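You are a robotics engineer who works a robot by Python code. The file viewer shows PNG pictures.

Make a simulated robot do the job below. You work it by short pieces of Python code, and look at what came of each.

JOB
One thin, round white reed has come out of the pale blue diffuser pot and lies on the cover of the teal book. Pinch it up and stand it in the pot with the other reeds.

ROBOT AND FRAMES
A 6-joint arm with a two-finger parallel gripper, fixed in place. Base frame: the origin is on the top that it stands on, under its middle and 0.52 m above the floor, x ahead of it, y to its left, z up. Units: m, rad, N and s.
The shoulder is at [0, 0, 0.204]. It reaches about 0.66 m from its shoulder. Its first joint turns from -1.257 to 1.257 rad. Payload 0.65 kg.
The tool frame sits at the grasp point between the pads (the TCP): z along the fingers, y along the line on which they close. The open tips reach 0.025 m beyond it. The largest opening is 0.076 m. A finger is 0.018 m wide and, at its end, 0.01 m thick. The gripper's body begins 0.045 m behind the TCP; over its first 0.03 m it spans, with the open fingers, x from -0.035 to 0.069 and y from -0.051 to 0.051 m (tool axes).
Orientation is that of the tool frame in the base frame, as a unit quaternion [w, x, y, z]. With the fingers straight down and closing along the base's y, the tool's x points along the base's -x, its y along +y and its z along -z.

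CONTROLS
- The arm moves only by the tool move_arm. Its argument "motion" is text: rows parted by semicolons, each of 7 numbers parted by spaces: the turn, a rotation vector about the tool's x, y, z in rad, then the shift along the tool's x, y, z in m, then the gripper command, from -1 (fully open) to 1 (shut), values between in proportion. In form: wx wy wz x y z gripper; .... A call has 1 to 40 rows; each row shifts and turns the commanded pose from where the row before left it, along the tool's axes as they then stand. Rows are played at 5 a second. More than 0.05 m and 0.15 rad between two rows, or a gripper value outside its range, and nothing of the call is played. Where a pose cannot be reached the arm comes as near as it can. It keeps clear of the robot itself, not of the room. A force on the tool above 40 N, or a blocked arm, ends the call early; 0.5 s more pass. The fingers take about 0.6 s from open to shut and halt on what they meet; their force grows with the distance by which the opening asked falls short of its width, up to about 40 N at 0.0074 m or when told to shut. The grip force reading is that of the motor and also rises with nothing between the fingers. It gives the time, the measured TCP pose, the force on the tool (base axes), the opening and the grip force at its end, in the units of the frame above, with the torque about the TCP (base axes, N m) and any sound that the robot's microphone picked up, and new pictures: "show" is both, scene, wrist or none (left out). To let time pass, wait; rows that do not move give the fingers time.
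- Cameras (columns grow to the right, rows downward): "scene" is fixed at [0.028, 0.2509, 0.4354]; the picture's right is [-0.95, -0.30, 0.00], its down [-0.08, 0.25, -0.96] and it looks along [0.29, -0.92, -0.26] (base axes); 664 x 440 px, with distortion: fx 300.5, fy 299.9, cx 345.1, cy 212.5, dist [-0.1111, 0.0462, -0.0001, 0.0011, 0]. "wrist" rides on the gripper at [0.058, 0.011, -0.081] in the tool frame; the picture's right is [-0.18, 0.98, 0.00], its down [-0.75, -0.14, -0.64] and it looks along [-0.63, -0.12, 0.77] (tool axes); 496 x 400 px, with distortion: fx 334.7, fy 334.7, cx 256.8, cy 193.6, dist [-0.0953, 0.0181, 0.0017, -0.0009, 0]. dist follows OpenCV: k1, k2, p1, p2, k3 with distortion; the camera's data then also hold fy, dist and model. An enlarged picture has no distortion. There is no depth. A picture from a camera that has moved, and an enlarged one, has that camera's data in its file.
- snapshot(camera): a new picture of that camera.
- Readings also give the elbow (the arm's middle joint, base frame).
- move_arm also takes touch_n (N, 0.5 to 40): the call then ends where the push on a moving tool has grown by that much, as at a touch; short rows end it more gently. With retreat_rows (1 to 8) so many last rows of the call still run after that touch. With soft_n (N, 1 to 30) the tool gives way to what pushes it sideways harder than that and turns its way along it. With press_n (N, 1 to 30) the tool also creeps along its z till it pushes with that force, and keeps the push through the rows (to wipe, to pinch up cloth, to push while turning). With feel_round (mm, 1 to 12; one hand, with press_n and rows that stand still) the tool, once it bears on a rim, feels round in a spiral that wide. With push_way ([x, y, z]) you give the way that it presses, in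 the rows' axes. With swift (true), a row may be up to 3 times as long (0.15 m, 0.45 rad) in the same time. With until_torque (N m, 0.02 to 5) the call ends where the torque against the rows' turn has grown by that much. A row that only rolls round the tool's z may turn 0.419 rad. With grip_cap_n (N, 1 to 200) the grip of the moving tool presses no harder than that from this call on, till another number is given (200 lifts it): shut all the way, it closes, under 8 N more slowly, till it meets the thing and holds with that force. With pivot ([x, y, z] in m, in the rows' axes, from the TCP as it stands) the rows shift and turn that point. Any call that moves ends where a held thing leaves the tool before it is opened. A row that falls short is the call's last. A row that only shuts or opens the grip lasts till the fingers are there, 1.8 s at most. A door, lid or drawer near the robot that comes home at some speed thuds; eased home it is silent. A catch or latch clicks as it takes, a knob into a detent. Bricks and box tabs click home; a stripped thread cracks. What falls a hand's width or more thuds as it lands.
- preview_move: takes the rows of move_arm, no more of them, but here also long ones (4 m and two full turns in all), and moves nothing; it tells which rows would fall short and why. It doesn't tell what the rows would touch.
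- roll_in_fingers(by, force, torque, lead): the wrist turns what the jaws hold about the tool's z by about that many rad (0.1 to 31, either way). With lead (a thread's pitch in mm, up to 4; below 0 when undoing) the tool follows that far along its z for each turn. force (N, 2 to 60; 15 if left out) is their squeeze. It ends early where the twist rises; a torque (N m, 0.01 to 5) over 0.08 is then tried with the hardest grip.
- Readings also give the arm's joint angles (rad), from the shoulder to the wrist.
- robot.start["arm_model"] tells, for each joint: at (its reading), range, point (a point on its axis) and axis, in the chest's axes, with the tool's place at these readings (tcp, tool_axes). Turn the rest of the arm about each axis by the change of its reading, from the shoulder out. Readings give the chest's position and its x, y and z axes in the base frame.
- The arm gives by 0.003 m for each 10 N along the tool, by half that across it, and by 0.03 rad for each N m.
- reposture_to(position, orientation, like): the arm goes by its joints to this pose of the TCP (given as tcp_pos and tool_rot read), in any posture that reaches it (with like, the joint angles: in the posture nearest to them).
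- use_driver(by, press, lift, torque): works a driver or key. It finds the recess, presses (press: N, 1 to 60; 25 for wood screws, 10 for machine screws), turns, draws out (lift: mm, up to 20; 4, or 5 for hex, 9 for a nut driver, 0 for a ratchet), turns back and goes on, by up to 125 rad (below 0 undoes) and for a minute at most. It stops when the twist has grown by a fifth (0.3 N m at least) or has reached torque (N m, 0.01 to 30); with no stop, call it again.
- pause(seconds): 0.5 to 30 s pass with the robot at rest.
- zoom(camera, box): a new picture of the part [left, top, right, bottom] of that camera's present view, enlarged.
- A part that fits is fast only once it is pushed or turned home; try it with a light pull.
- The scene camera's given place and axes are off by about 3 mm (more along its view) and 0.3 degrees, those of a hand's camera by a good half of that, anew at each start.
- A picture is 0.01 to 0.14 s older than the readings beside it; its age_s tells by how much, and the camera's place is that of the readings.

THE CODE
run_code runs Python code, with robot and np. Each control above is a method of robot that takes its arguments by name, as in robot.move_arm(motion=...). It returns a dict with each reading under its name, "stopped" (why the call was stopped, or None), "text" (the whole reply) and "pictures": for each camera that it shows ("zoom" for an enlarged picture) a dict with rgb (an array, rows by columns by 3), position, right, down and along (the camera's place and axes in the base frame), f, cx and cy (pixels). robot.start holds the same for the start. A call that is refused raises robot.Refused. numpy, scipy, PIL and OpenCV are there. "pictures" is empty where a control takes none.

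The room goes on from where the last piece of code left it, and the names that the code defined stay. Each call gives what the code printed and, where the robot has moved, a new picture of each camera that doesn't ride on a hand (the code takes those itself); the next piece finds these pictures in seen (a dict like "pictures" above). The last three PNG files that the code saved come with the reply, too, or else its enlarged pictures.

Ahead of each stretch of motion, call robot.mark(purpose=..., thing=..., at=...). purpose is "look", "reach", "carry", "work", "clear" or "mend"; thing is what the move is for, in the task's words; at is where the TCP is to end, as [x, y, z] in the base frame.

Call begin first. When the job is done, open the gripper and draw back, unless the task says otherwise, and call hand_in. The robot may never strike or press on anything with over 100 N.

Request:
begin()

```text
The code runs in /workdir/runs/start0.
t: 0.0
tcp_pos: [0.1967, -0.1618, 0.3982]
tool_rot: [0.0, 0.0, 1.0, -0.001]
contact_force: [1.6, 0.4, -0.4]
torque: [0.05, -0.01, -0.02]
width: 0.0761
gripper_force: 0.1
joint angles: [0.689, 0.201, 0.0, 0.614, 0.0, 1.571, -0.688]
elbow: [0.0316, -0.0242, 0.4005]
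chest position: [0.0, 0.0, 0.2047]
chest axes: [[1.0, 0.0, 0.0], [0.0, 1.0, 0.0], [0.0, 0.0, 1.0]]
at 0 s; pictures: scene
```

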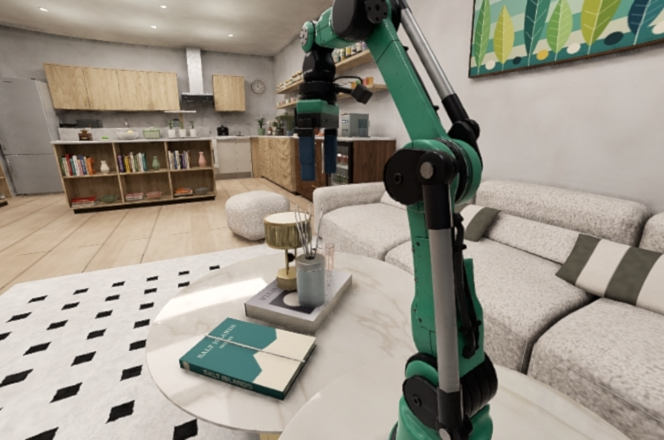

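```python
import numpy as np
from PIL import Image
s=robot.start
for k,v in s.items():
    if k not in('pictures','text'): print(k,v)
for c,p in s['pictures'].items():
    print(c,{k:(v if k!='rgb' else v.shape) for k,v in p.items()})
z1=robot.zoom(camera='scene',box=[170,300,330,410])
z2=robot.zoom(camera='scene',box=[240,195,380,335])
w=robot.snapshot(camera='wrist')
for n,r in (('z1',z1),('z2',z2),('w',w)):
    for c,p in r['pictures'].items():
        print(n,c,{k:(v if k!='rgb' else v.shape) for k,v in p.items()})
        Image.fromarray(p['rgb']).save(n+'.png')
```

```text
stopped None
t 0.0
tcp_pos [0.1967, -0.1618, 0.3982]
tool_rot [0.0, 0.0, 1.0, -0.001]
contact_force [1.6, 0.4, -0.4]
torque [0.05, -0.01, -0.02]
width 0.0761
gripper_force 0.1
joint angles [0.689, 0.201, 0.0, 0.614, 0.0, 1.571, -0.688]
elbow [0.0316, -0.0242, 0.4005]
chest position [0.0, 0.0, 0.2047]
chest axes [[1.0, 0.0, 0.0], [0.0, 1.0, 0.0], [0.0, 0.0, 1.0]]
arm_model {'at': [0.68853, 0.20089, 0.0, 0.61418, -0.00017, 1.5708, -0.68853], 'range': [[-1.20428, 1.20428], [-0.90757, 1.46608], [0.0, 0.0], [0.48869, 2.9147], [-2.86234, 2.86234], [-2.00713, 2.00713], [-3.00197, 3.00197]], 'point': [[0.0, 0.0, -0.104], [0.0, 0.0, 0.0], [0.0092, -0.0076, 0.0588], [0.0308, -0.0254, 0.196], [0.1198, -0.0986, 0.3594], [0.197, -0.1622, 0.3594], [0.197, -0.1622, 0.3004]], 'axis': [[0.0, 0.0, -1.0], [0.0, 0.0, 0.0], [0.0, 0.0, 0.0], [0.0, 0.0, 0.0], [0.7721, -0.6355, 0.0], [0.6355, 0.7721, -0.0001], [0.0, -0.0001, -1.0]], 'slides': [False, False, False, False, False, False, False], 'tcp': [0.197, -0.1622, 0.1934], 'tool_axes': [[-1.0, 0.0001, 0.0], [0.0001, 1.0, -0.0001], [0.0, -0.0001, -1.0]]}
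scene {'position': array([0.028 , 0.2509, 0.4354]), 'right': array([-0.9541, -0.2995,  0.    ]), 'down': array([-0.0789,  0.2514, -0.9647]), 'along': array([ 0.2889, -0.9204, -0.2635]), 'f': 300.5, 'cx': 345.1, 'cy': 212.5, 'fy': 299.9, 'dist': array([-1.111e-01,  4.620e-02, -1.000e-04,  1.100e-03,  0.000e+00]), 'model': 'radial', 'age_s': 0.1, 'rgb': (440, 664, 3)}
wrist {'position': array([ 0.1389, -0.1509,  0.4776]), 'right': array([1.836e-01, 9.830e-01, 3.000e-04]), 'down': array([ 0.7531, -0.1408,  0.6427]), 'along': array([ 0.6318, -0.1178, -0.7661]), 'f': 334.7, 'cx': 256.8, 'cy': 193.6, 'fy': 334.7, 'dist': array([-0.0953,  0.0181,  0.0017, -0.0009,  0.    ]), 'model': 'radial', 'age_s': 0.118, 'rgb': (400, 496, 3)}
z1 zoom {'position': array([0.028 , 0.2509, 0.4354]), 'right': array([-0.9541, -0.2995,  0.    ]), 'down': array([-0.0789,  0.2514, -0.9647]), 'along': array([ 0.2889, -0.9204, -0.2635]), 'f': 1078.0, 'cx': 695.3, 'cy': -317.8, 'age_s': 0.1, 'rgb': (441, 664, 3)}
z2 zoom {'position': array([0.028 , 0.2509, 0.4354]), 'right': array([-0.9541, -0.2995,  0.    ]), 'down': array([-0.0789,  0.2514, -0.9647]), 'along': array([ 0.2889, -0.9204, -0.2635]), 'f': 916.9, 'cx': 443.3, 'cy': 54.0, 'age_s': 0.1, 'rgb': (441, 664, 3)}
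w wrist {'position': array([ 0.1389, -0.1509,  0.4776]), 'right': array([1.836e-01, 9.830e-01, 3.000e-04]), 'down': array([ 0.7531, -0.1408,  0.6427]), 'along': array([ 0.6318, -0.1178, -0.7661]), 'f': 334.7, 'cx': 256.8, 'cy': 193.6, 'fy': 334.7, 'dist': array([-0.0953,  0.0181,  0.0017, -0.0009,  0.    ]), 'model': 'radial', 'age_s': 0.118, 'rgb': (400, 496, 3)}
at 0 s; pictures: z1.png, z2.png, w.png
```

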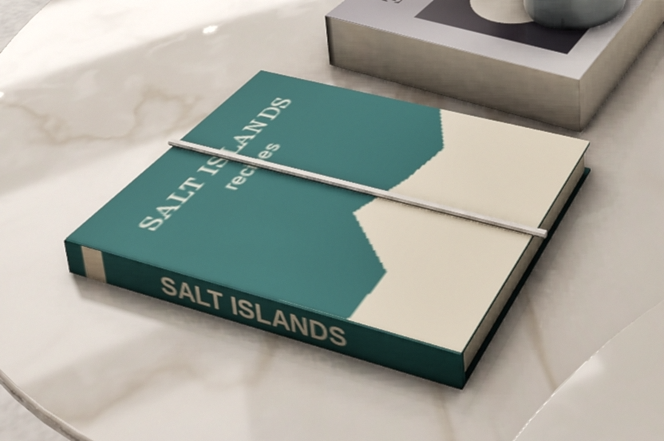

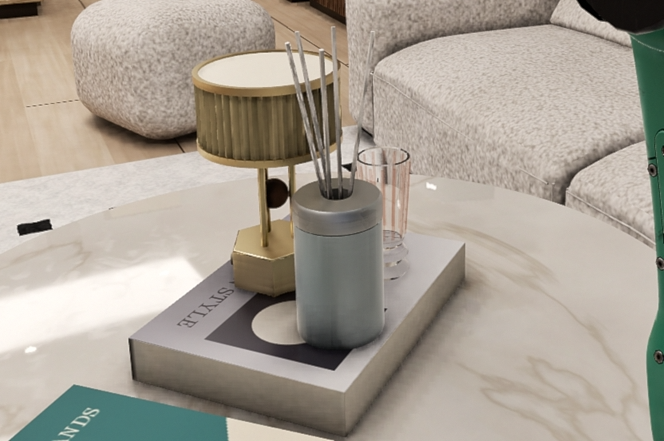

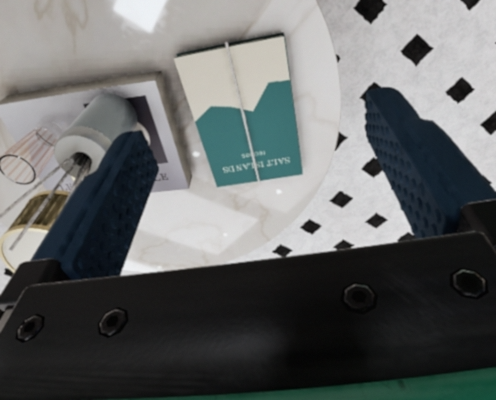

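```python
import cv2
from scipy.spatial.transform import Rotation as Rot
def ray(p,u,v):
    fy=p.get('fy',p['f'])
    if 'dist' in p:
        K=np.array([[p['f'],0,p['cx']],[0,fy,p['cy']],[0,0,1]])
        x,y=cv2.undistortPoints(np.array([[[u,v]]],float),K,np.array(p['dist']))[0,0]
    else:
        x=(u-p['cx'])/p['f'];y=(v-p['cy'])/fy
    d=np.array(p['along'])+x*np.array(p['right'])+y*np.array(p['down'])
    return np.array(p['position']),d/np.linalg.norm(d)
def proj(p,X):
    d=np.array(X)-p['position']
    x=d@p['right']/(d@p['along']);y=d@p['down']/(d@p['along'])
    if 'dist' in p:
        k1,k2,p1,p2,k3=p['dist'];r2=x*x+y*y
        f=1+k1*r2+k2*r2*r2+k3*r2**3
        x,y=x*f+2*p1*x*y+p2*(r2+2*x*x),y*f+p1*(r2+2*y*y)+2*p2*x*y
    return np.array([p['cx']+p['f']*x,p['cy']+p.get('fy',p['f'])*y])
def tri(rays):
    A=np.zeros((3,3));b=np.zeros(3)
    for o,d in rays:
        M=np.eye(3)-np.outer(d,d);A+=M;b+=M@o
    X=np.linalg.solve(A,b)
    return X,[float(np.linalg.norm(np.cross(X-o,d))) for o,d in rays]
def onz(p,u,v,z):
    o,d=ray(p,u,v);return o+d*(z-o[2])/d[2]
def Z(cam,box,name=None):
    p=robot.zoom(camera=cam,box=box)['pictures']['zoom']
    if name: Image.fromarray(p['rgb']).save(name+'.png')
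    return p
Z1=z1['pictures']['zoom'];Z2=z2['pictures']['zoom'];W0=w['pictures']['wrist']
wa=Z('wrist',[160,25,325,195],'wa')
wb=Z('wrist',[0,80,170,270],'wb')
sb=Z('scene',[275,200,345,280],'sb')
for p in (wa,wb,sb): print(p['f'],p['cx'],p['cy'],p['rgb'].shape)
```

```text
749.6 281.0 391.1 (394, 496, 3)
651.5 555.5 237.2 (394, 496, 3)
1633.0 525.0 68.2 (441, 664, 3)
at 0 s; pictures: wa.png, wb.png, sb.png
```

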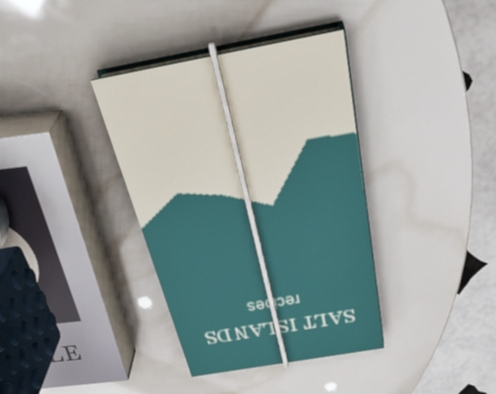

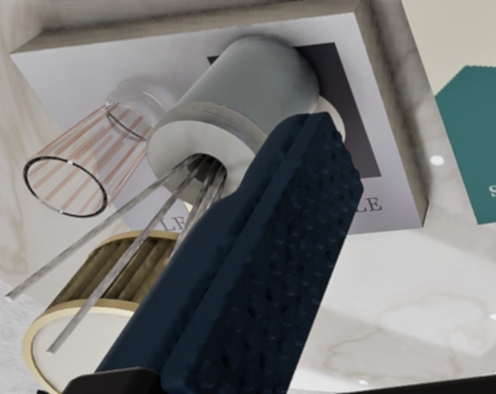

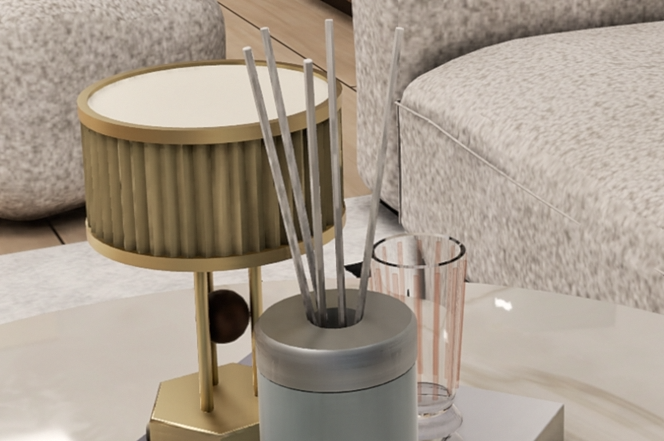

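```python
np.set_printoptions(precision=4,suppress=True)
for n,a,b in [('reed far',(170,143),(286,366)),('reed near',(546,234),(212,44)),
 ('c1',(262,70),(191,376)),('c2',(65,240),(384,347)),('c3',(590,141),(91,81)),('c4',(463,353),(344,30))]:
    print(n,*tri([ray(Z1,*a),ray(wa,*b)]))
print('mouth',*tri([ray(sb,335,308),ray(wb,206,172)]))
print('glass',*tri([ray(sb,419,250),ray(wb,66,186)]))
print('reedtop',*tri([ray(sb,400,29),ray(wb,8,298)]))
print('reedtop',*tri([ray(sb,329,20),ray(wb,51,350)]))
sc=Z('scene',[295,245,330,272],'sc')
wc=Z('wrist',[45,120,125,200],'wc')
```

```text
reed far [ 0.5393 -0.2215 -0.043 ] [0.001134074843098194, 0.001134074843098158]
reed near [ 0.268  -0.2208 -0.0408] [0.0006241238999046592, 0.0006241238999046779]
c1 [ 0.5358 -0.3071 -0.0444] [0.001237728977568252, 0.001237728977568275]
c2 [ 0.5341 -0.1346 -0.0423] [0.000915433363439817, 0.0009154333634397307]
c3 [ 0.2767 -0.3072 -0.0444] [0.000629906051353697, 0.0006299060513536007]
c4 [ 0.2752 -0.1354 -0.0418] [0.0010618109898320957, 0.0010618109898320846]
mouth [ 0.3404 -0.4298  0.1105] [0.0008442994998348382, 0.0008442994998347611]
glass [ 0.3403 -0.5441  0.0977] [0.0007476740712025952, 0.0007476740712024406]
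reedtop [ 0.3178 -0.4657  0.2451] [0.0012185443714635867, 0.0012185443714635537]
reedtop [ 0.3571 -0.4704  0.2457] [0.001004721299047749, 0.001004721299047717]
at 0 s; pictures: sc.png, wc.png
```

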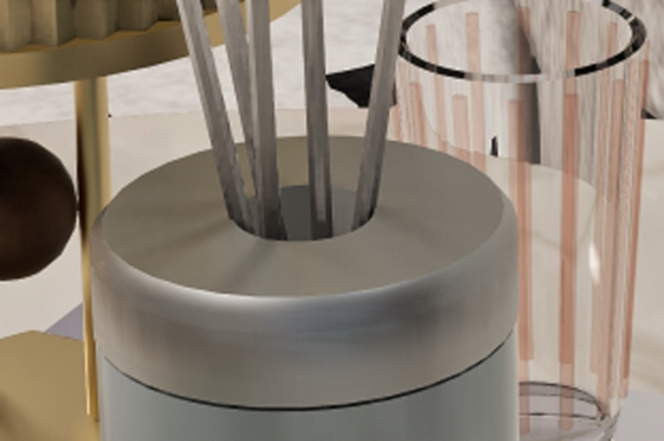

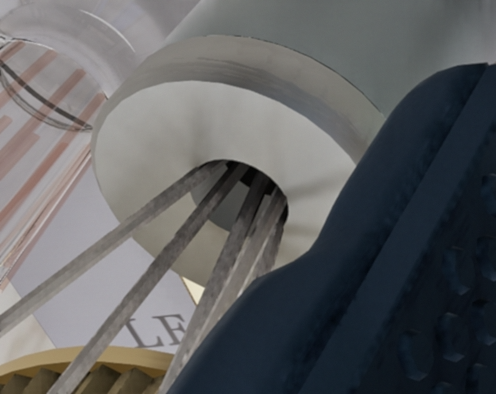

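```python
def q2R(q): return Rot.from_quat([q[1],q[2],q[3],q[0]]).as_matrix()
def R2q(R):
    q=Rot.from_matrix(R).as_quat();return [q[3],q[0],q[1],q[2]]
def rv(a,t): return Rot.from_rotvec(np.array(a,float)*t).as_matrix()
Rdown=np.diag([-1.,1,-1])
def fk(j):
    j1,j2,_,j4,j5,j6,j7=j
    A=rv([0,0,-1],j1)
    wc_=A@np.array([.2*np.sin(j2)+.2*np.sin(j4)+.1,0,.2047+.2*np.cos(j2)+.2*np.cos(j4)])
    R=A@rv([1,0,0],j5)@rv([0,1,0],j6-np.pi/2)@rv([0,0,-1],j7)@Rdown
    return wc_+.166*R[:,2],R
def ik(p,R):
    w=np.array(p)-.166*R[:,2]
    j1=-np.arctan2(w[1],w[0]);r=np.hypot(w[0],w[1])-.1;z=w[2]-.2047
    D=np.hypot(r,z);a=np.arctan2(r,z);b=np.arccos(min(D/.4,1))
    Rl=rv([0,0,-1],j1).T@R;zz=Rl[:,2]
    j6=np.arccos(zz[0]);j5=np.arctan2(zz[1],-zz[2])
    M=(rv([1,0,0],j5)@rv([0,1,0],j6-np.pi/2)).T@Rl@Rdown.T
    j7=-np.arctan2(M[1,0],M[0,0])
    return np.array([j1,a-b,0,a+b,j5,j6,j7])
print(fk(s['joint angles']),ik(s['tcp_pos'],q2R(s['tool_rot'])))
P0=np.array(s['tcp_pos']);R0=q2R(s['tool_rot'])
camT={k:R0.T@W0[k] for k in('right','down','along')};camT['position']=R0.T@(W0['position']-P0)
print(camT)
def wcam(p,R):
    c={k:W0[k] for k in('f','fy','cx','cy','dist')}
    for k in('right','down','along'): c[k]=R@camT[k]
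    c['position']=np.array(p)+R@camT['position'];return c
mouth=np.array([.3404,-.4298,.1105])
tops=[onz(sb,u,v,.2455) for u,v in[(400,29),(329,20),(265,29),(248,48),(308,61)]]
for t in tops: print(t,np.degrees(np.arctan2(*(t-mouth)[[1,0]])),np.hypot(*(t-mouth)[:2]))
for p in[(.225,-.205,.35),(.235,-.21,.335),(.25,-.215,.33),(.25,-.215,.28)]:
    c=wcam(p,Rdown);print(p,proj(c,mouth),[proj(c,t).round() for t in tops])
def rows_for(p,R,poses):
    out=[]
    for (p2,R2,g) in poses:
        w_=Rot.from_matrix(R.T@R2).as_rotvec();t=R.T@(np.array(p2)-p)
        out.append(' '.join('%.5f'%x for x in(*w_,*t))+' %.3f'%g);p=np.array(p2);R=R2
    return '; '.join(out)
def pose(r): return np.array(r['tcp_pos']),q2R(r['tool_rot'])
def rep(r):
    print({k:v for k,v in r.items() if k not in('pictures','text','chest position','chest axes')})
print(robot.preview_move(motion=rows_for(P0,R0,[((.285,-.221,.03),Rdown,.2),((.285,-.221,-.018),Rdown,.2)]))['text'])
sg=Z('scene',[270,60,390,190],'sg')
```

```text
(array([ 0.1969, -0.1622,  0.3981]), array([[-1.    ,  0.001 , -0.0002],
       [ 0.001 ,  1.    ,  0.0001],
       [ 0.0002,  0.0001, -1.    ]])) [ 0.6873  0.1968  0.      0.615  -0.0015  1.5695 -0.6873]
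{'right': array([-0.1836,  0.983 , -0.0023]), 'down': array([-0.7531, -0.1421, -0.6424]), 'along': array([-0.6318, -0.1163,  0.7663]), 'position': array([ 0.0578,  0.0107, -0.0794])}
[ 0.3155 -0.463   0.2455] -126.91965167291592 0.04150578338624415
[ 0.3558 -0.4697  0.2455] -68.85993187120081 0.042811689226782336
[ 0.3778 -0.4434  0.2455] -20.01539953990405 0.039792352993766336
[ 0.369  -0.4079  0.2455] 37.48129827092958 0.036023982824830915
[ 0.3327 -0.395   0.2455] 102.38843899406014 0.035671913811321794
(0.225, -0.205, 0.35) [ 85.178  158.6996] [array([-23., 231.]), array([  1., 262.]), array([ 38., 274.]), array([ 65., 265.]), array([ 55., 236.])]
(0.235, -0.21, 0.335) [ 79.5724 158.2469] [array([-38., 236.]), array([-11., 268.]), array([ 29., 280.]), array([ 57., 271.]), array([ 46., 241.])]
(0.25, -0.215, 0.33) [ 74.9363 148.7361] [array([-51., 226.]), array([-22., 261.]), array([ 20., 274.]), array([ 49., 264.]), array([ 37., 231.])]
(0.25, -0.215, 0.28) [ 53.6474 176.9055] [array([-102.,  282.]), array([-62., 315.]), array([-13., 329.]), array([ 19., 320.]), array([ -1., 289.])]
every row is in reach
at 0 s; pictures: scene, sg.png
```

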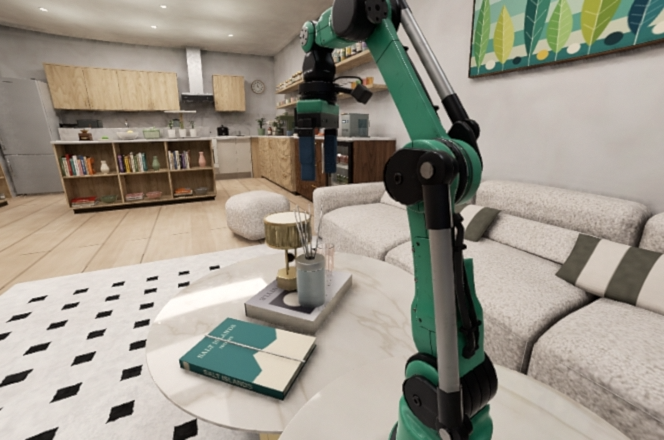

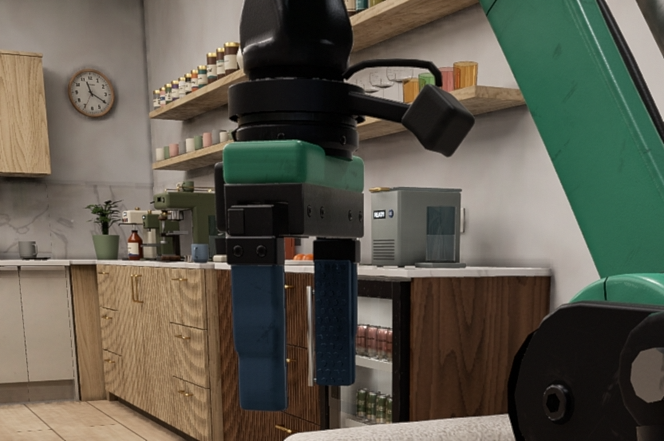

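```python
from scipy.spatial.transform import Slerp
def line(p,R,p2,R2,g,g2=None,n=None,step=.03,ang=.12,ease=True):
    p=np.array(p);p2=np.array(p2);g2=g if g2 is None else g2
    a=np.linalg.norm(Rot.from_matrix(R.T@R2).as_rotvec())
    if n is None: n=max(1,int(np.ceil(max(np.linalg.norm(p2-p)/step,a/ang))))
    sl=Slerp([0,1],Rot.from_matrix([R,R2]));out=[]
    for i in range(1,n+1):
        u=i/n;t=(.5*u+.5*(3*u*u-2*u**3)) if ease else u
        out.append((p+(p2-p)*t,sl(min(t,1)).as_matrix(),g+(g2-g)*u))
    return out
robot.mark(purpose='reach',thing='white reed on the teal book',at=[.283,-.221,-.018])
cmdP,cmdR=P0.copy(),R0.copy()
def go(poses,**kw):
    global cmdP,cmdR,last
    r=robot.move_arm(motion=rows_for(cmdP,cmdR,poses),**kw)
    if r['stopped']: cmdP,cmdR=pose(r)
    else: cmdP,cmdR=np.array(poses[-1][0]),poses[-1][1]
    last=r;rep(r);return r
r1=go(line(cmdP,cmdR,(.228,-.206,.338),Rdown,.2,n=4),show='wrist')
W1=robot.snapshot(camera='wrist')['pictures']['wrist'];Image.fromarray(W1['rgb']).save('W1.png')
w1m=Z('wrist',[45,120,125,200],'w1m')
w1p=Z('wrist',[0,100,170,290],'w1p')
```

```text
{'stopped': None, 't': 1.3, 'tcp_pos': [0.2256, -0.206, 0.3389], 'tool_rot': [0.0, 0.0, 1.0, -0.001], 'contact_force': [-0.4, 0.2, -0.6], 'torque': [0.0, 0.02, 0.03], 'width': 0.031, 'gripper_force': 0.0, 'joint angles': [0.737, 0.176, 0.0, 1.026, 0.0, 1.573, -0.737], 'elbow': [0.0263, -0.0241, 0.3998], "joints allow a turn about the tool's z of": [3.665, -2.269]}
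at 1 s; pictures: scene, W1.png, w1m.png, w1p.png
```

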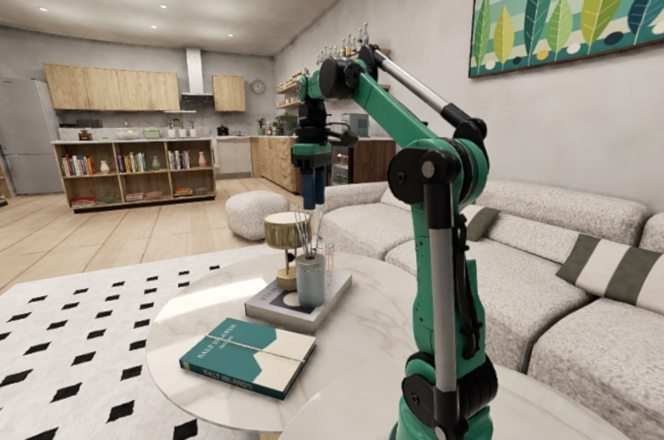

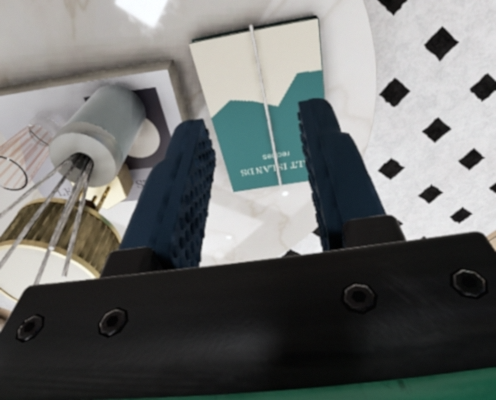

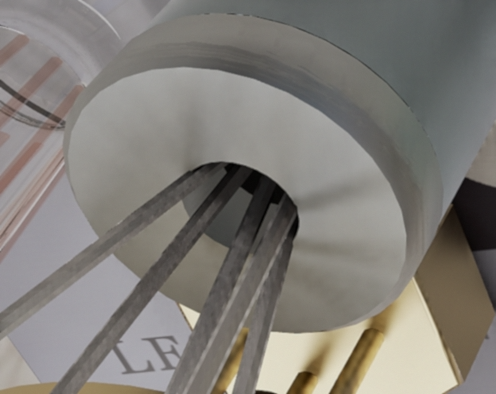

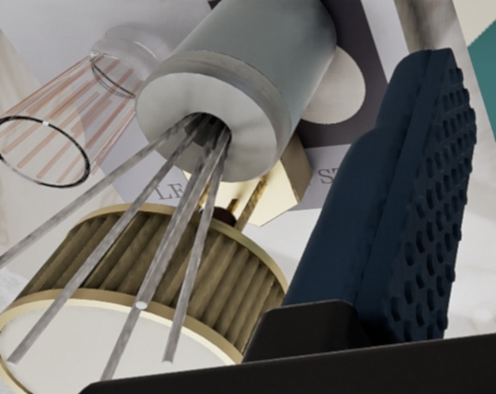

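```python
from scipy.optimize import least_squares
def plane(*rs):
    o=rs[0][0];D=np.array([r[1] for r in rs]);n=np.linalg.svd(D)[2][-1];return n,n@o
def lineat(pl,z):
    A=np.array([p[0][:2] for p in pl]);b=np.array([p[1]-p[0][2]*z for p in pl]);return np.r_[np.linalg.lstsq(A,b,rcond=None)[0],z]
obs={'A':([(sb,400,29),(sc,361,225),(sc,392,5)],[(w1p,2,260),(w1m,200,177),(w1m,2,325)]),
'B':([(sb,329,20),(sc,322,232),(sc,312,5)],[(w1p,13,360),(w1m,232,181),(w1m,65,390)]),
'C':([(sb,265,29),(sc,228,5),(sb,297,190)],[(w1p,108,376),(w1m,258,205),(w1m,222,290)]),
'D':([(sb,248,48),(sc,242,218),(sc,190,5)],[(w1p,168,360),(w1m,247,390),(w1m,268,300)]),
'E':([(sb,308,61),(sc,269,232),(sc,258,5)],[(w1p,141,305),(w1m,283,208),(w1m,200,380)])}
L={}
for k,(a,b) in obs.items():
    pl=[plane(*[ray(*x) for x in a]),plane(*[ray(*x) for x in b])];L[k]=pl
    print(k,[lineat(pl,z) for z in(.245,.11,.06,-.02)],'ang',np.degrees(np.arccos(abs(pl[0][0]@pl[1][0]))))
print('B',tri([ray(sb,329,20),ray(w1p,13,360)]));print('D',tri([ray(sb,248,48),ray(w1p,168,360)]));print('E',tri([ray(sb,308,61),ray(w1p,141,305)]))
inner=[(sc,229,212),(sc,377,210),(sc,303,240),(sc,295,185),(sc,340,188),(sc,262,235),(sc,345,234),
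 (w1m,220,162),(w1m,250,167),(w1m,280,187),(w1m,298,218),(w1m,184,203),(w1m,215,240),(w1m,197,168)]
def res(x,pts): return [np.hypot(*(onz(p,u,v,x[2])-x[:3])[:2])-x[3] for p,u,v in pts]
f=least_squares(res,[.34,-.43,.11,.014],args=(inner,));print(f.x,f.fun)
outer=[(sc,102,212),(sc,503,210),(sc,303,294),(sc,290,136),(sc,200,283),(sc,420,278),(w1m,70,150),(w1m,170,68),(w1m,300,104),(w1m,406,250),(w1m,310,332),(w1m,110,87),(w1m,370,168)]
f2=least_squares(res,[.34,-.43,.11,.04],args=(outer,));print(f2.x,f2.fun)
def draw(p,circles=(),pts=(),name='d',sc_=2):
    im=cv2.resize(p['rgb'],None,fx=sc_,fy=sc_,interpolation=cv2.INTER_CUBIC)
    for x in circles:
        for a in np.linspace(0,2*np.pi,60):
            q=(proj(p,x[:3]+x[3]*np.array([np.cos(a),np.sin(a),0]))+.5)*sc_-.5;cv2.circle(im,(int(round(q[0])),int(round(q[1]))),1,(255,0,0),-1)
    for X in pts:
        q=(proj(p,X)+.5)*sc_-.5;cv2.circle(im,(int(round(q[0])),int(round(q[1]))),2,(0,255,0),-1)
    Image.fromarray(im).save(name+'.png')
pts=[lineat(pl,z) for pl in L.values() for z in np.arange(.11,.25,.01)]
draw(sc,[f.x,f2.x],pts,'d1');draw(w1m,[f.x,f2.x],pts,'d2');draw(wc,[f.x,f2.x],pts,'d3')
```

```text
A [array([ 0.3094, -0.4456,  0.245 ]), array([ 0.3216, -0.415 ,  0.11  ]), array([ 0.3261, -0.4037,  0.06  ]), array([ 0.3333, -0.3855, -0.02  ])] ang 3.706746960788328
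B [array([ 0.3522, -0.4618,  0.245 ]), array([ 0.3394, -0.4378,  0.11  ]), array([ 0.3347, -0.4289,  0.06  ]), array([ 0.3271, -0.4147, -0.02  ])] ang 9.44318043216924
C [array([ 0.3722, -0.4334,  0.245 ]), array([ 0.3502, -0.4351,  0.11  ]), array([ 0.342 , -0.4358,  0.06  ]), array([ 0.3289, -0.4368, -0.02  ])] ang 15.51461784826556
D [array([ 0.3641, -0.3995,  0.245 ]), array([ 0.3493, -0.4225,  0.11  ]), array([ 0.3439, -0.431 ,  0.06  ]), array([ 0.3351, -0.4445, -0.02  ])] ang 20.362919928911207
E [array([ 0.3297, -0.3888,  0.245 ]), array([ 0.3414, -0.419 ,  0.11  ]), array([ 0.3457, -0.4303,  0.06  ]), array([ 0.3527, -0.4482, -0.02  ])] ang 18.174027462523785
B (array([ 0.358 , -0.4722,  0.2454]), [0.0011660119423818178, 0.0011660119423819342])
D (array([ 0.3673, -0.4023,  0.2479]), [0.0013602055869059277, 0.0013602055869060368])
E (array([ 0.3339, -0.3946,  0.2463]), [0.0014687180033102268, 0.0014687180033102064])
[ 0.3419 -0.4336  0.1037  0.013 ] [ 0.0002  0.0015 -0.0001 -0.0004 -0.0002 -0.0011  0.0009 -0.0007 -0.0002
  0.      0.0008 -0.0004  0.0005 -0.0008]
[ 0.3419 -0.4337  0.1039  0.0373] [-0.0004  0.0009 -0.0004 -0.0013 -0.0023  0.0017 -0.0003  0.0001 -0.0003
  0.0018  0.0017 -0.0004 -0.0007]
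at 1 s; pictures: d1.png, d2.png, d3.png
```

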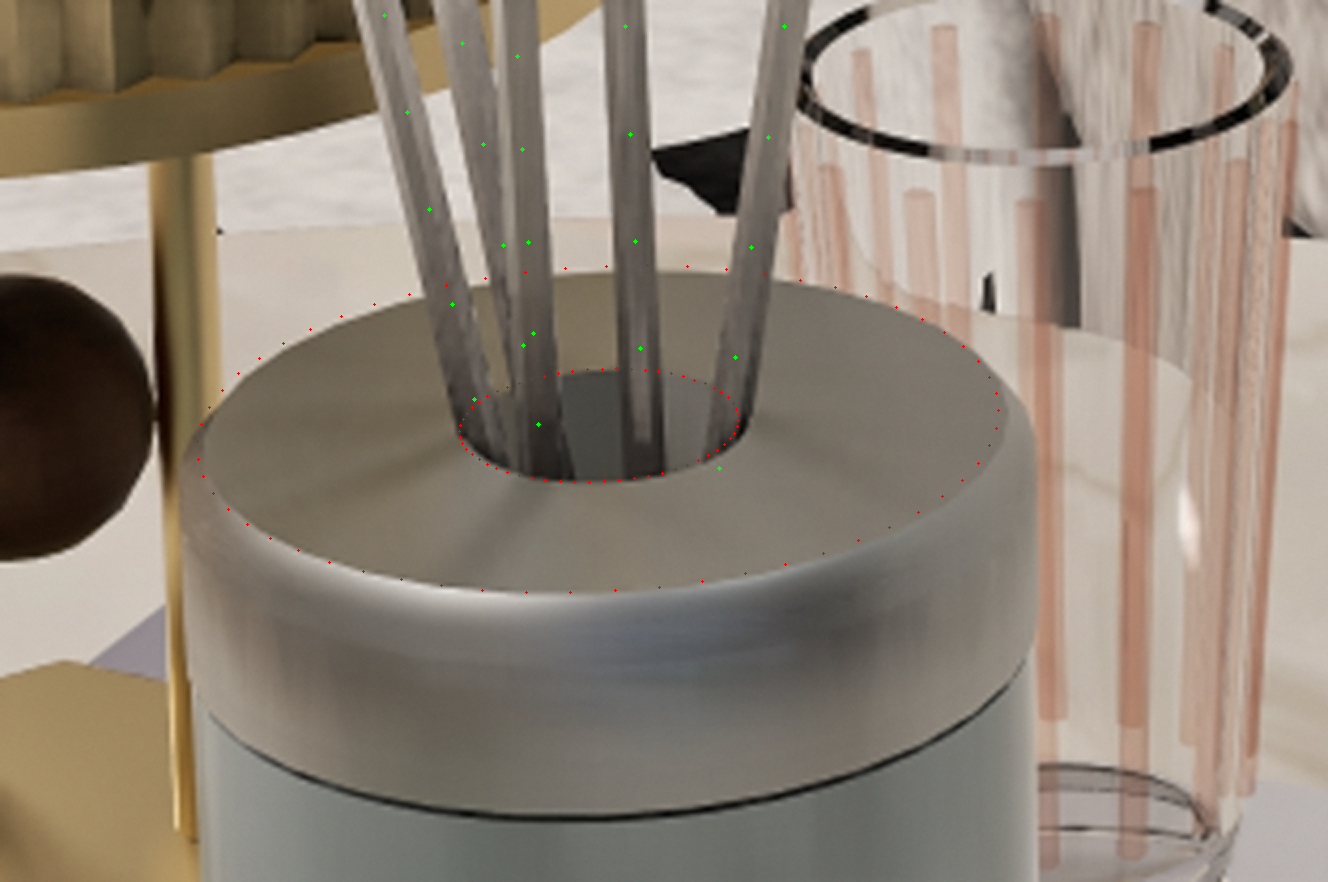

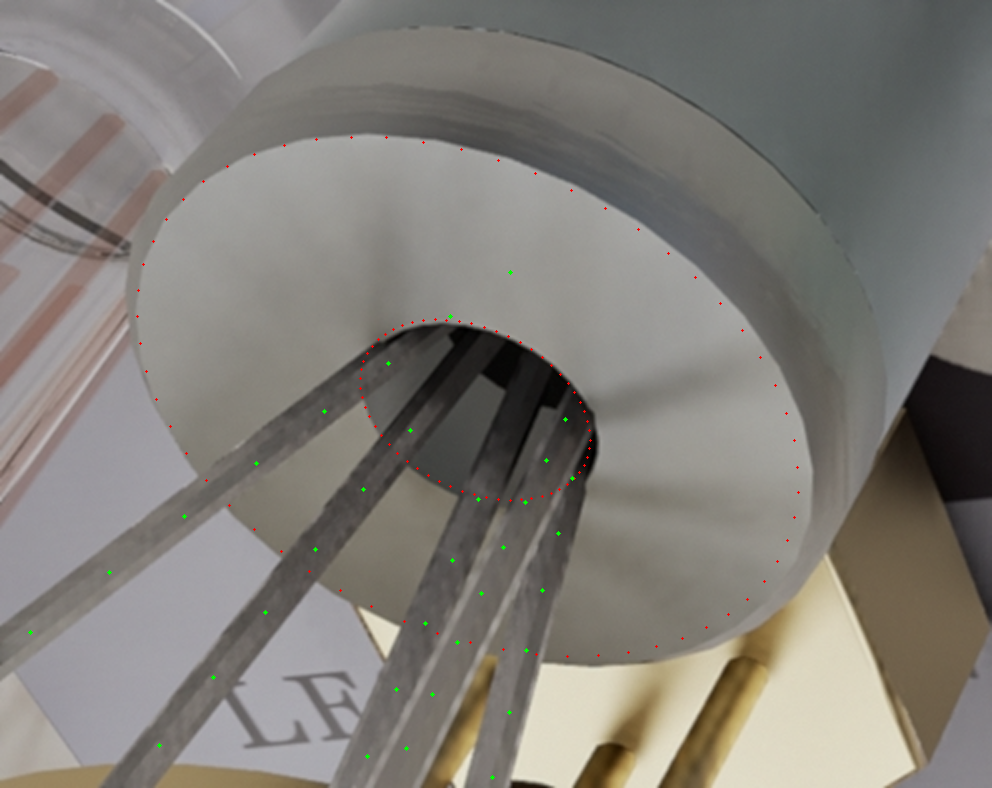

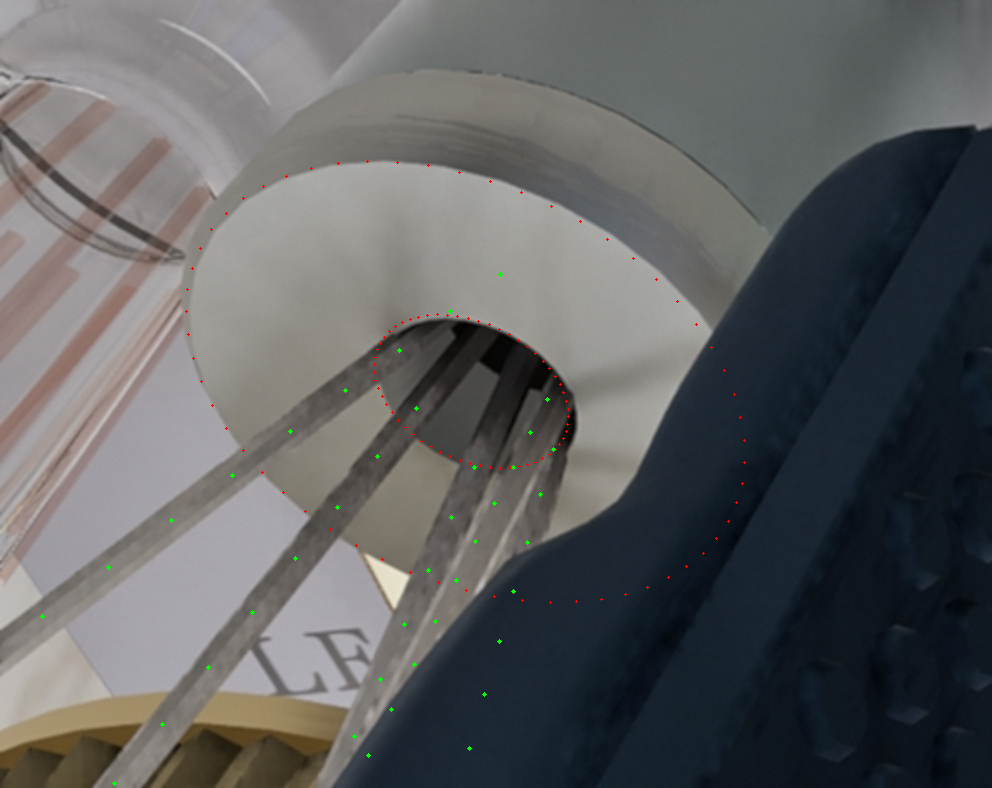

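```python
S0=s['pictures']['scene']
def zoomat(cam,full,X,h):
    u,v=proj(full,X);H,Wd=full['rgb'].shape[:2];hw=h*Wd/H
    if not(3<u<Wd-3 and 3<v<H-3): return None
    l=int(np.clip(u-hw,0,Wd-2*hw));t=int(np.clip(v-h,0,H-2*h))
    return Z(cam,[l,t,int(l+2*hw),int(t+2*h)])
feat={'c1':(.5358,-.3071,-.0444),'c2':(.5341,-.1346,-.0423),'c3':(.2767,-.3072,-.0444),'c4':(.2752,-.1354,-.0418),'rf':(.5393,-.2215,-.043),'rn':(.268,-.2208,-.0408)}
feat['g1']=tri([ray(Z1,580,80),ray(wa,49,133)])[0];feat['g2']=tri([ray(Z1,326,16),ray(wa,128,379)])[0]
print(feat)
ZS={k:zoomat('scene',S0,X,18) for k,X in feat.items()}
ZW1={k:zoomat('wrist',W1,X,25) for k,X in feat.items()}
P1,R1=pose(r1)
F1=zoomat('scene',S0,P1,30)
def sheet(D,pts,name,h=40,k=3):
    tiles=[]
    for key,p in D.items():
        if p is None: continue
        u,v=proj(p,pts[key]) if len(pts[key])==3 else pts[key]
        M=np.array([[k,0,-k*u+k*h],[0,k,-k*v+k*h]],float)
        t=cv2.warpAffine(p['rgb'],M,(2*h*k,2*h*k),flags=cv2.INTER_CUBIC)
        c=k*h
        for a,b in(((c-14,c),(c-5,c)),((c+5,c),(c+14,c)),((c,c-14),(c,c-5)),((c,c+5),(c,c+14))): cv2.line(t,a,b,(255,0,0),1)
        cv2.putText(t,'%s f%d'%(key,p['f']),(3,14),0,.5,(255,0,255),1);tiles.append(t)
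    while len(tiles)%4: tiles.append(tiles[0]*0)
    Image.fromarray(np.vstack([np.hstack(tiles[i:i+4]) for i in range(0,len(tiles),4)])).save(name+'.png')
sheet(ZS,feat,'shS');sheet(ZW1,feat,'shW1')
def fingerpts(P,R,wd): return [P+R@np.array([x,y*(wd/2+t),.025]) for x in(-.009,.009) for y in(-1,1) for t in(0,.01)]
draw(F1,[],fingerpts(P1,R1,r1['width']),'F1')
```

```text
{'c1': (0.5358, -0.3071, -0.0444), 'c2': (0.5341, -0.1346, -0.0423), 'c3': (0.2767, -0.3072, -0.0444), 'c4': (0.2752, -0.1354, -0.0418), 'rf': (0.5393, -0.2215, -0.043), 'rn': (0.268, -0.2208, -0.0408), 'g1': array([ 0.2987, -0.3416, -0.026 ]), 'g2': array([ 0.5141, -0.3556, -0.0251])}
at 1 s; pictures: shS.png, shW1.png, F1.png
```

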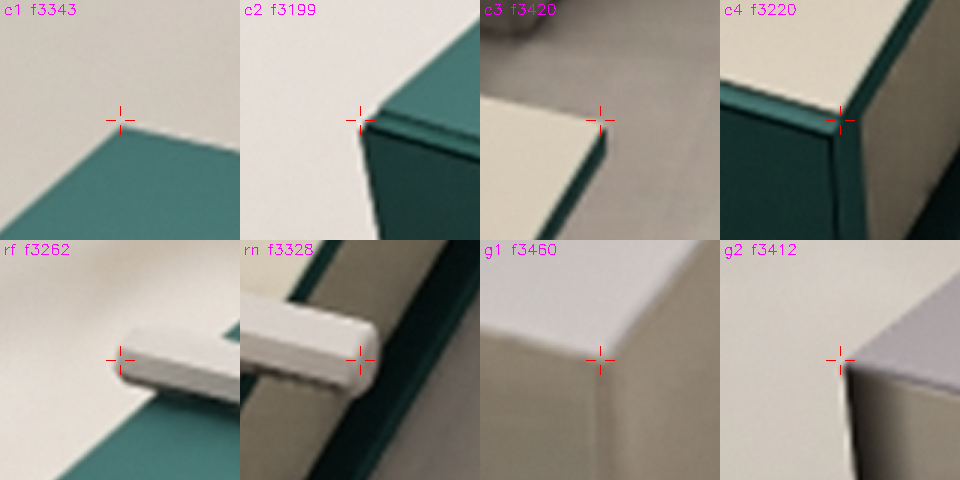

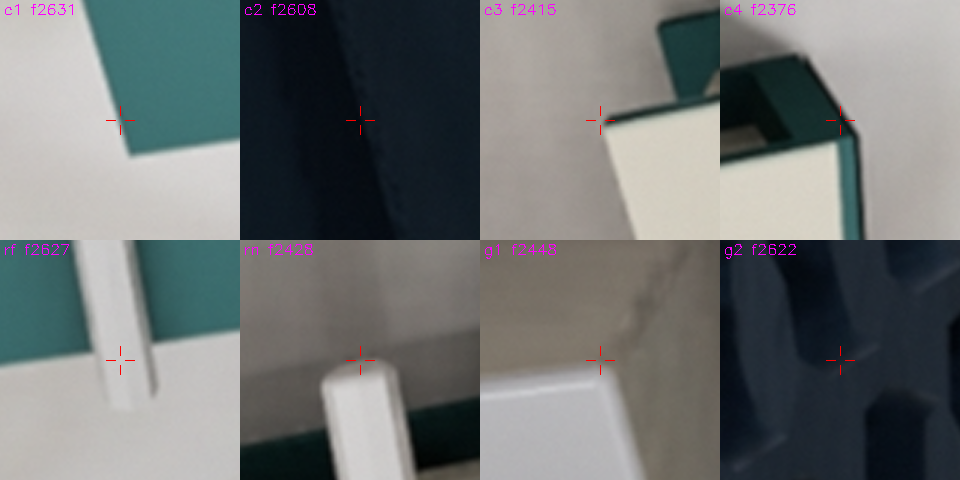

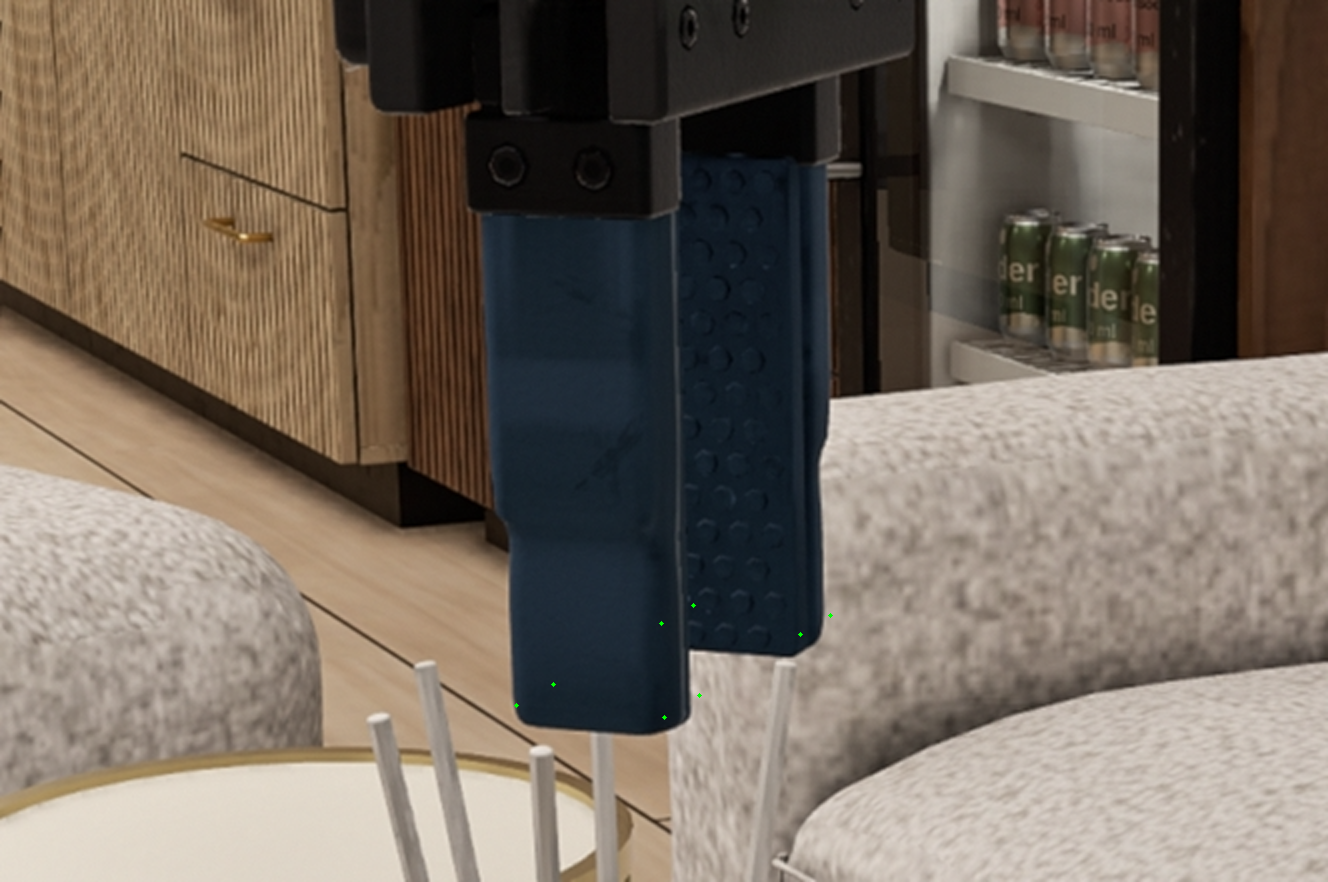

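```python
print([onz(S0,u,v,0) for u,v in[(282,436),(305,405),(345,377),(400,362)]])
r2=go(line(cmdP,cmdR,(.286,-.221,.018),Rdown,.2,n=10))
P2,R2=pose(r2)
W2=robot.snapshot(camera='wrist')['pictures']['wrist']
ZW2={k:zoomat('wrist',W2,X,30) for k,X in feat.items()}
F2=zoomat('scene',S0,P2+[0,0,-.025],25)
draw(W2,[],fingerpts(P2,R2,r2['width'])+list(feat.values()),'W2')
draw(F2,[],fingerpts(P2,R2,r2['width']),'F2')
sheet(ZW2,feat,'shW2',h=60,k=2)
```

```text
[array([ 0.2148, -0.0279,  0.    ]), array([ 0.2047, -0.0887,  0.    ]), array([ 0.1597, -0.1674,  0.    ]), array([ 0.0677, -0.2355, -0.    ])]
{'stopped': None, 't': 3.7, 'tcp_pos': [0.2863, -0.22, 0.0178], 'tool_rot': [0.0, 0.0, 1.0, -0.001], 'contact_force': [-0.4, 0.6, 0.1], 'torque': [0.04, 0.02, 0.0], 'width': 0.031, 'gripper_force': 0.1, 'joint angles': [0.656, 0.794, 0.0, 2.505, 0.0, 1.571, -0.656], 'elbow': [0.1141, -0.084, 0.3426], "joints allow a turn about the tool's z of": [3.665, -2.269]}
at 4 s; pictures: scene, W2.png, F2.png, shW2.png
```

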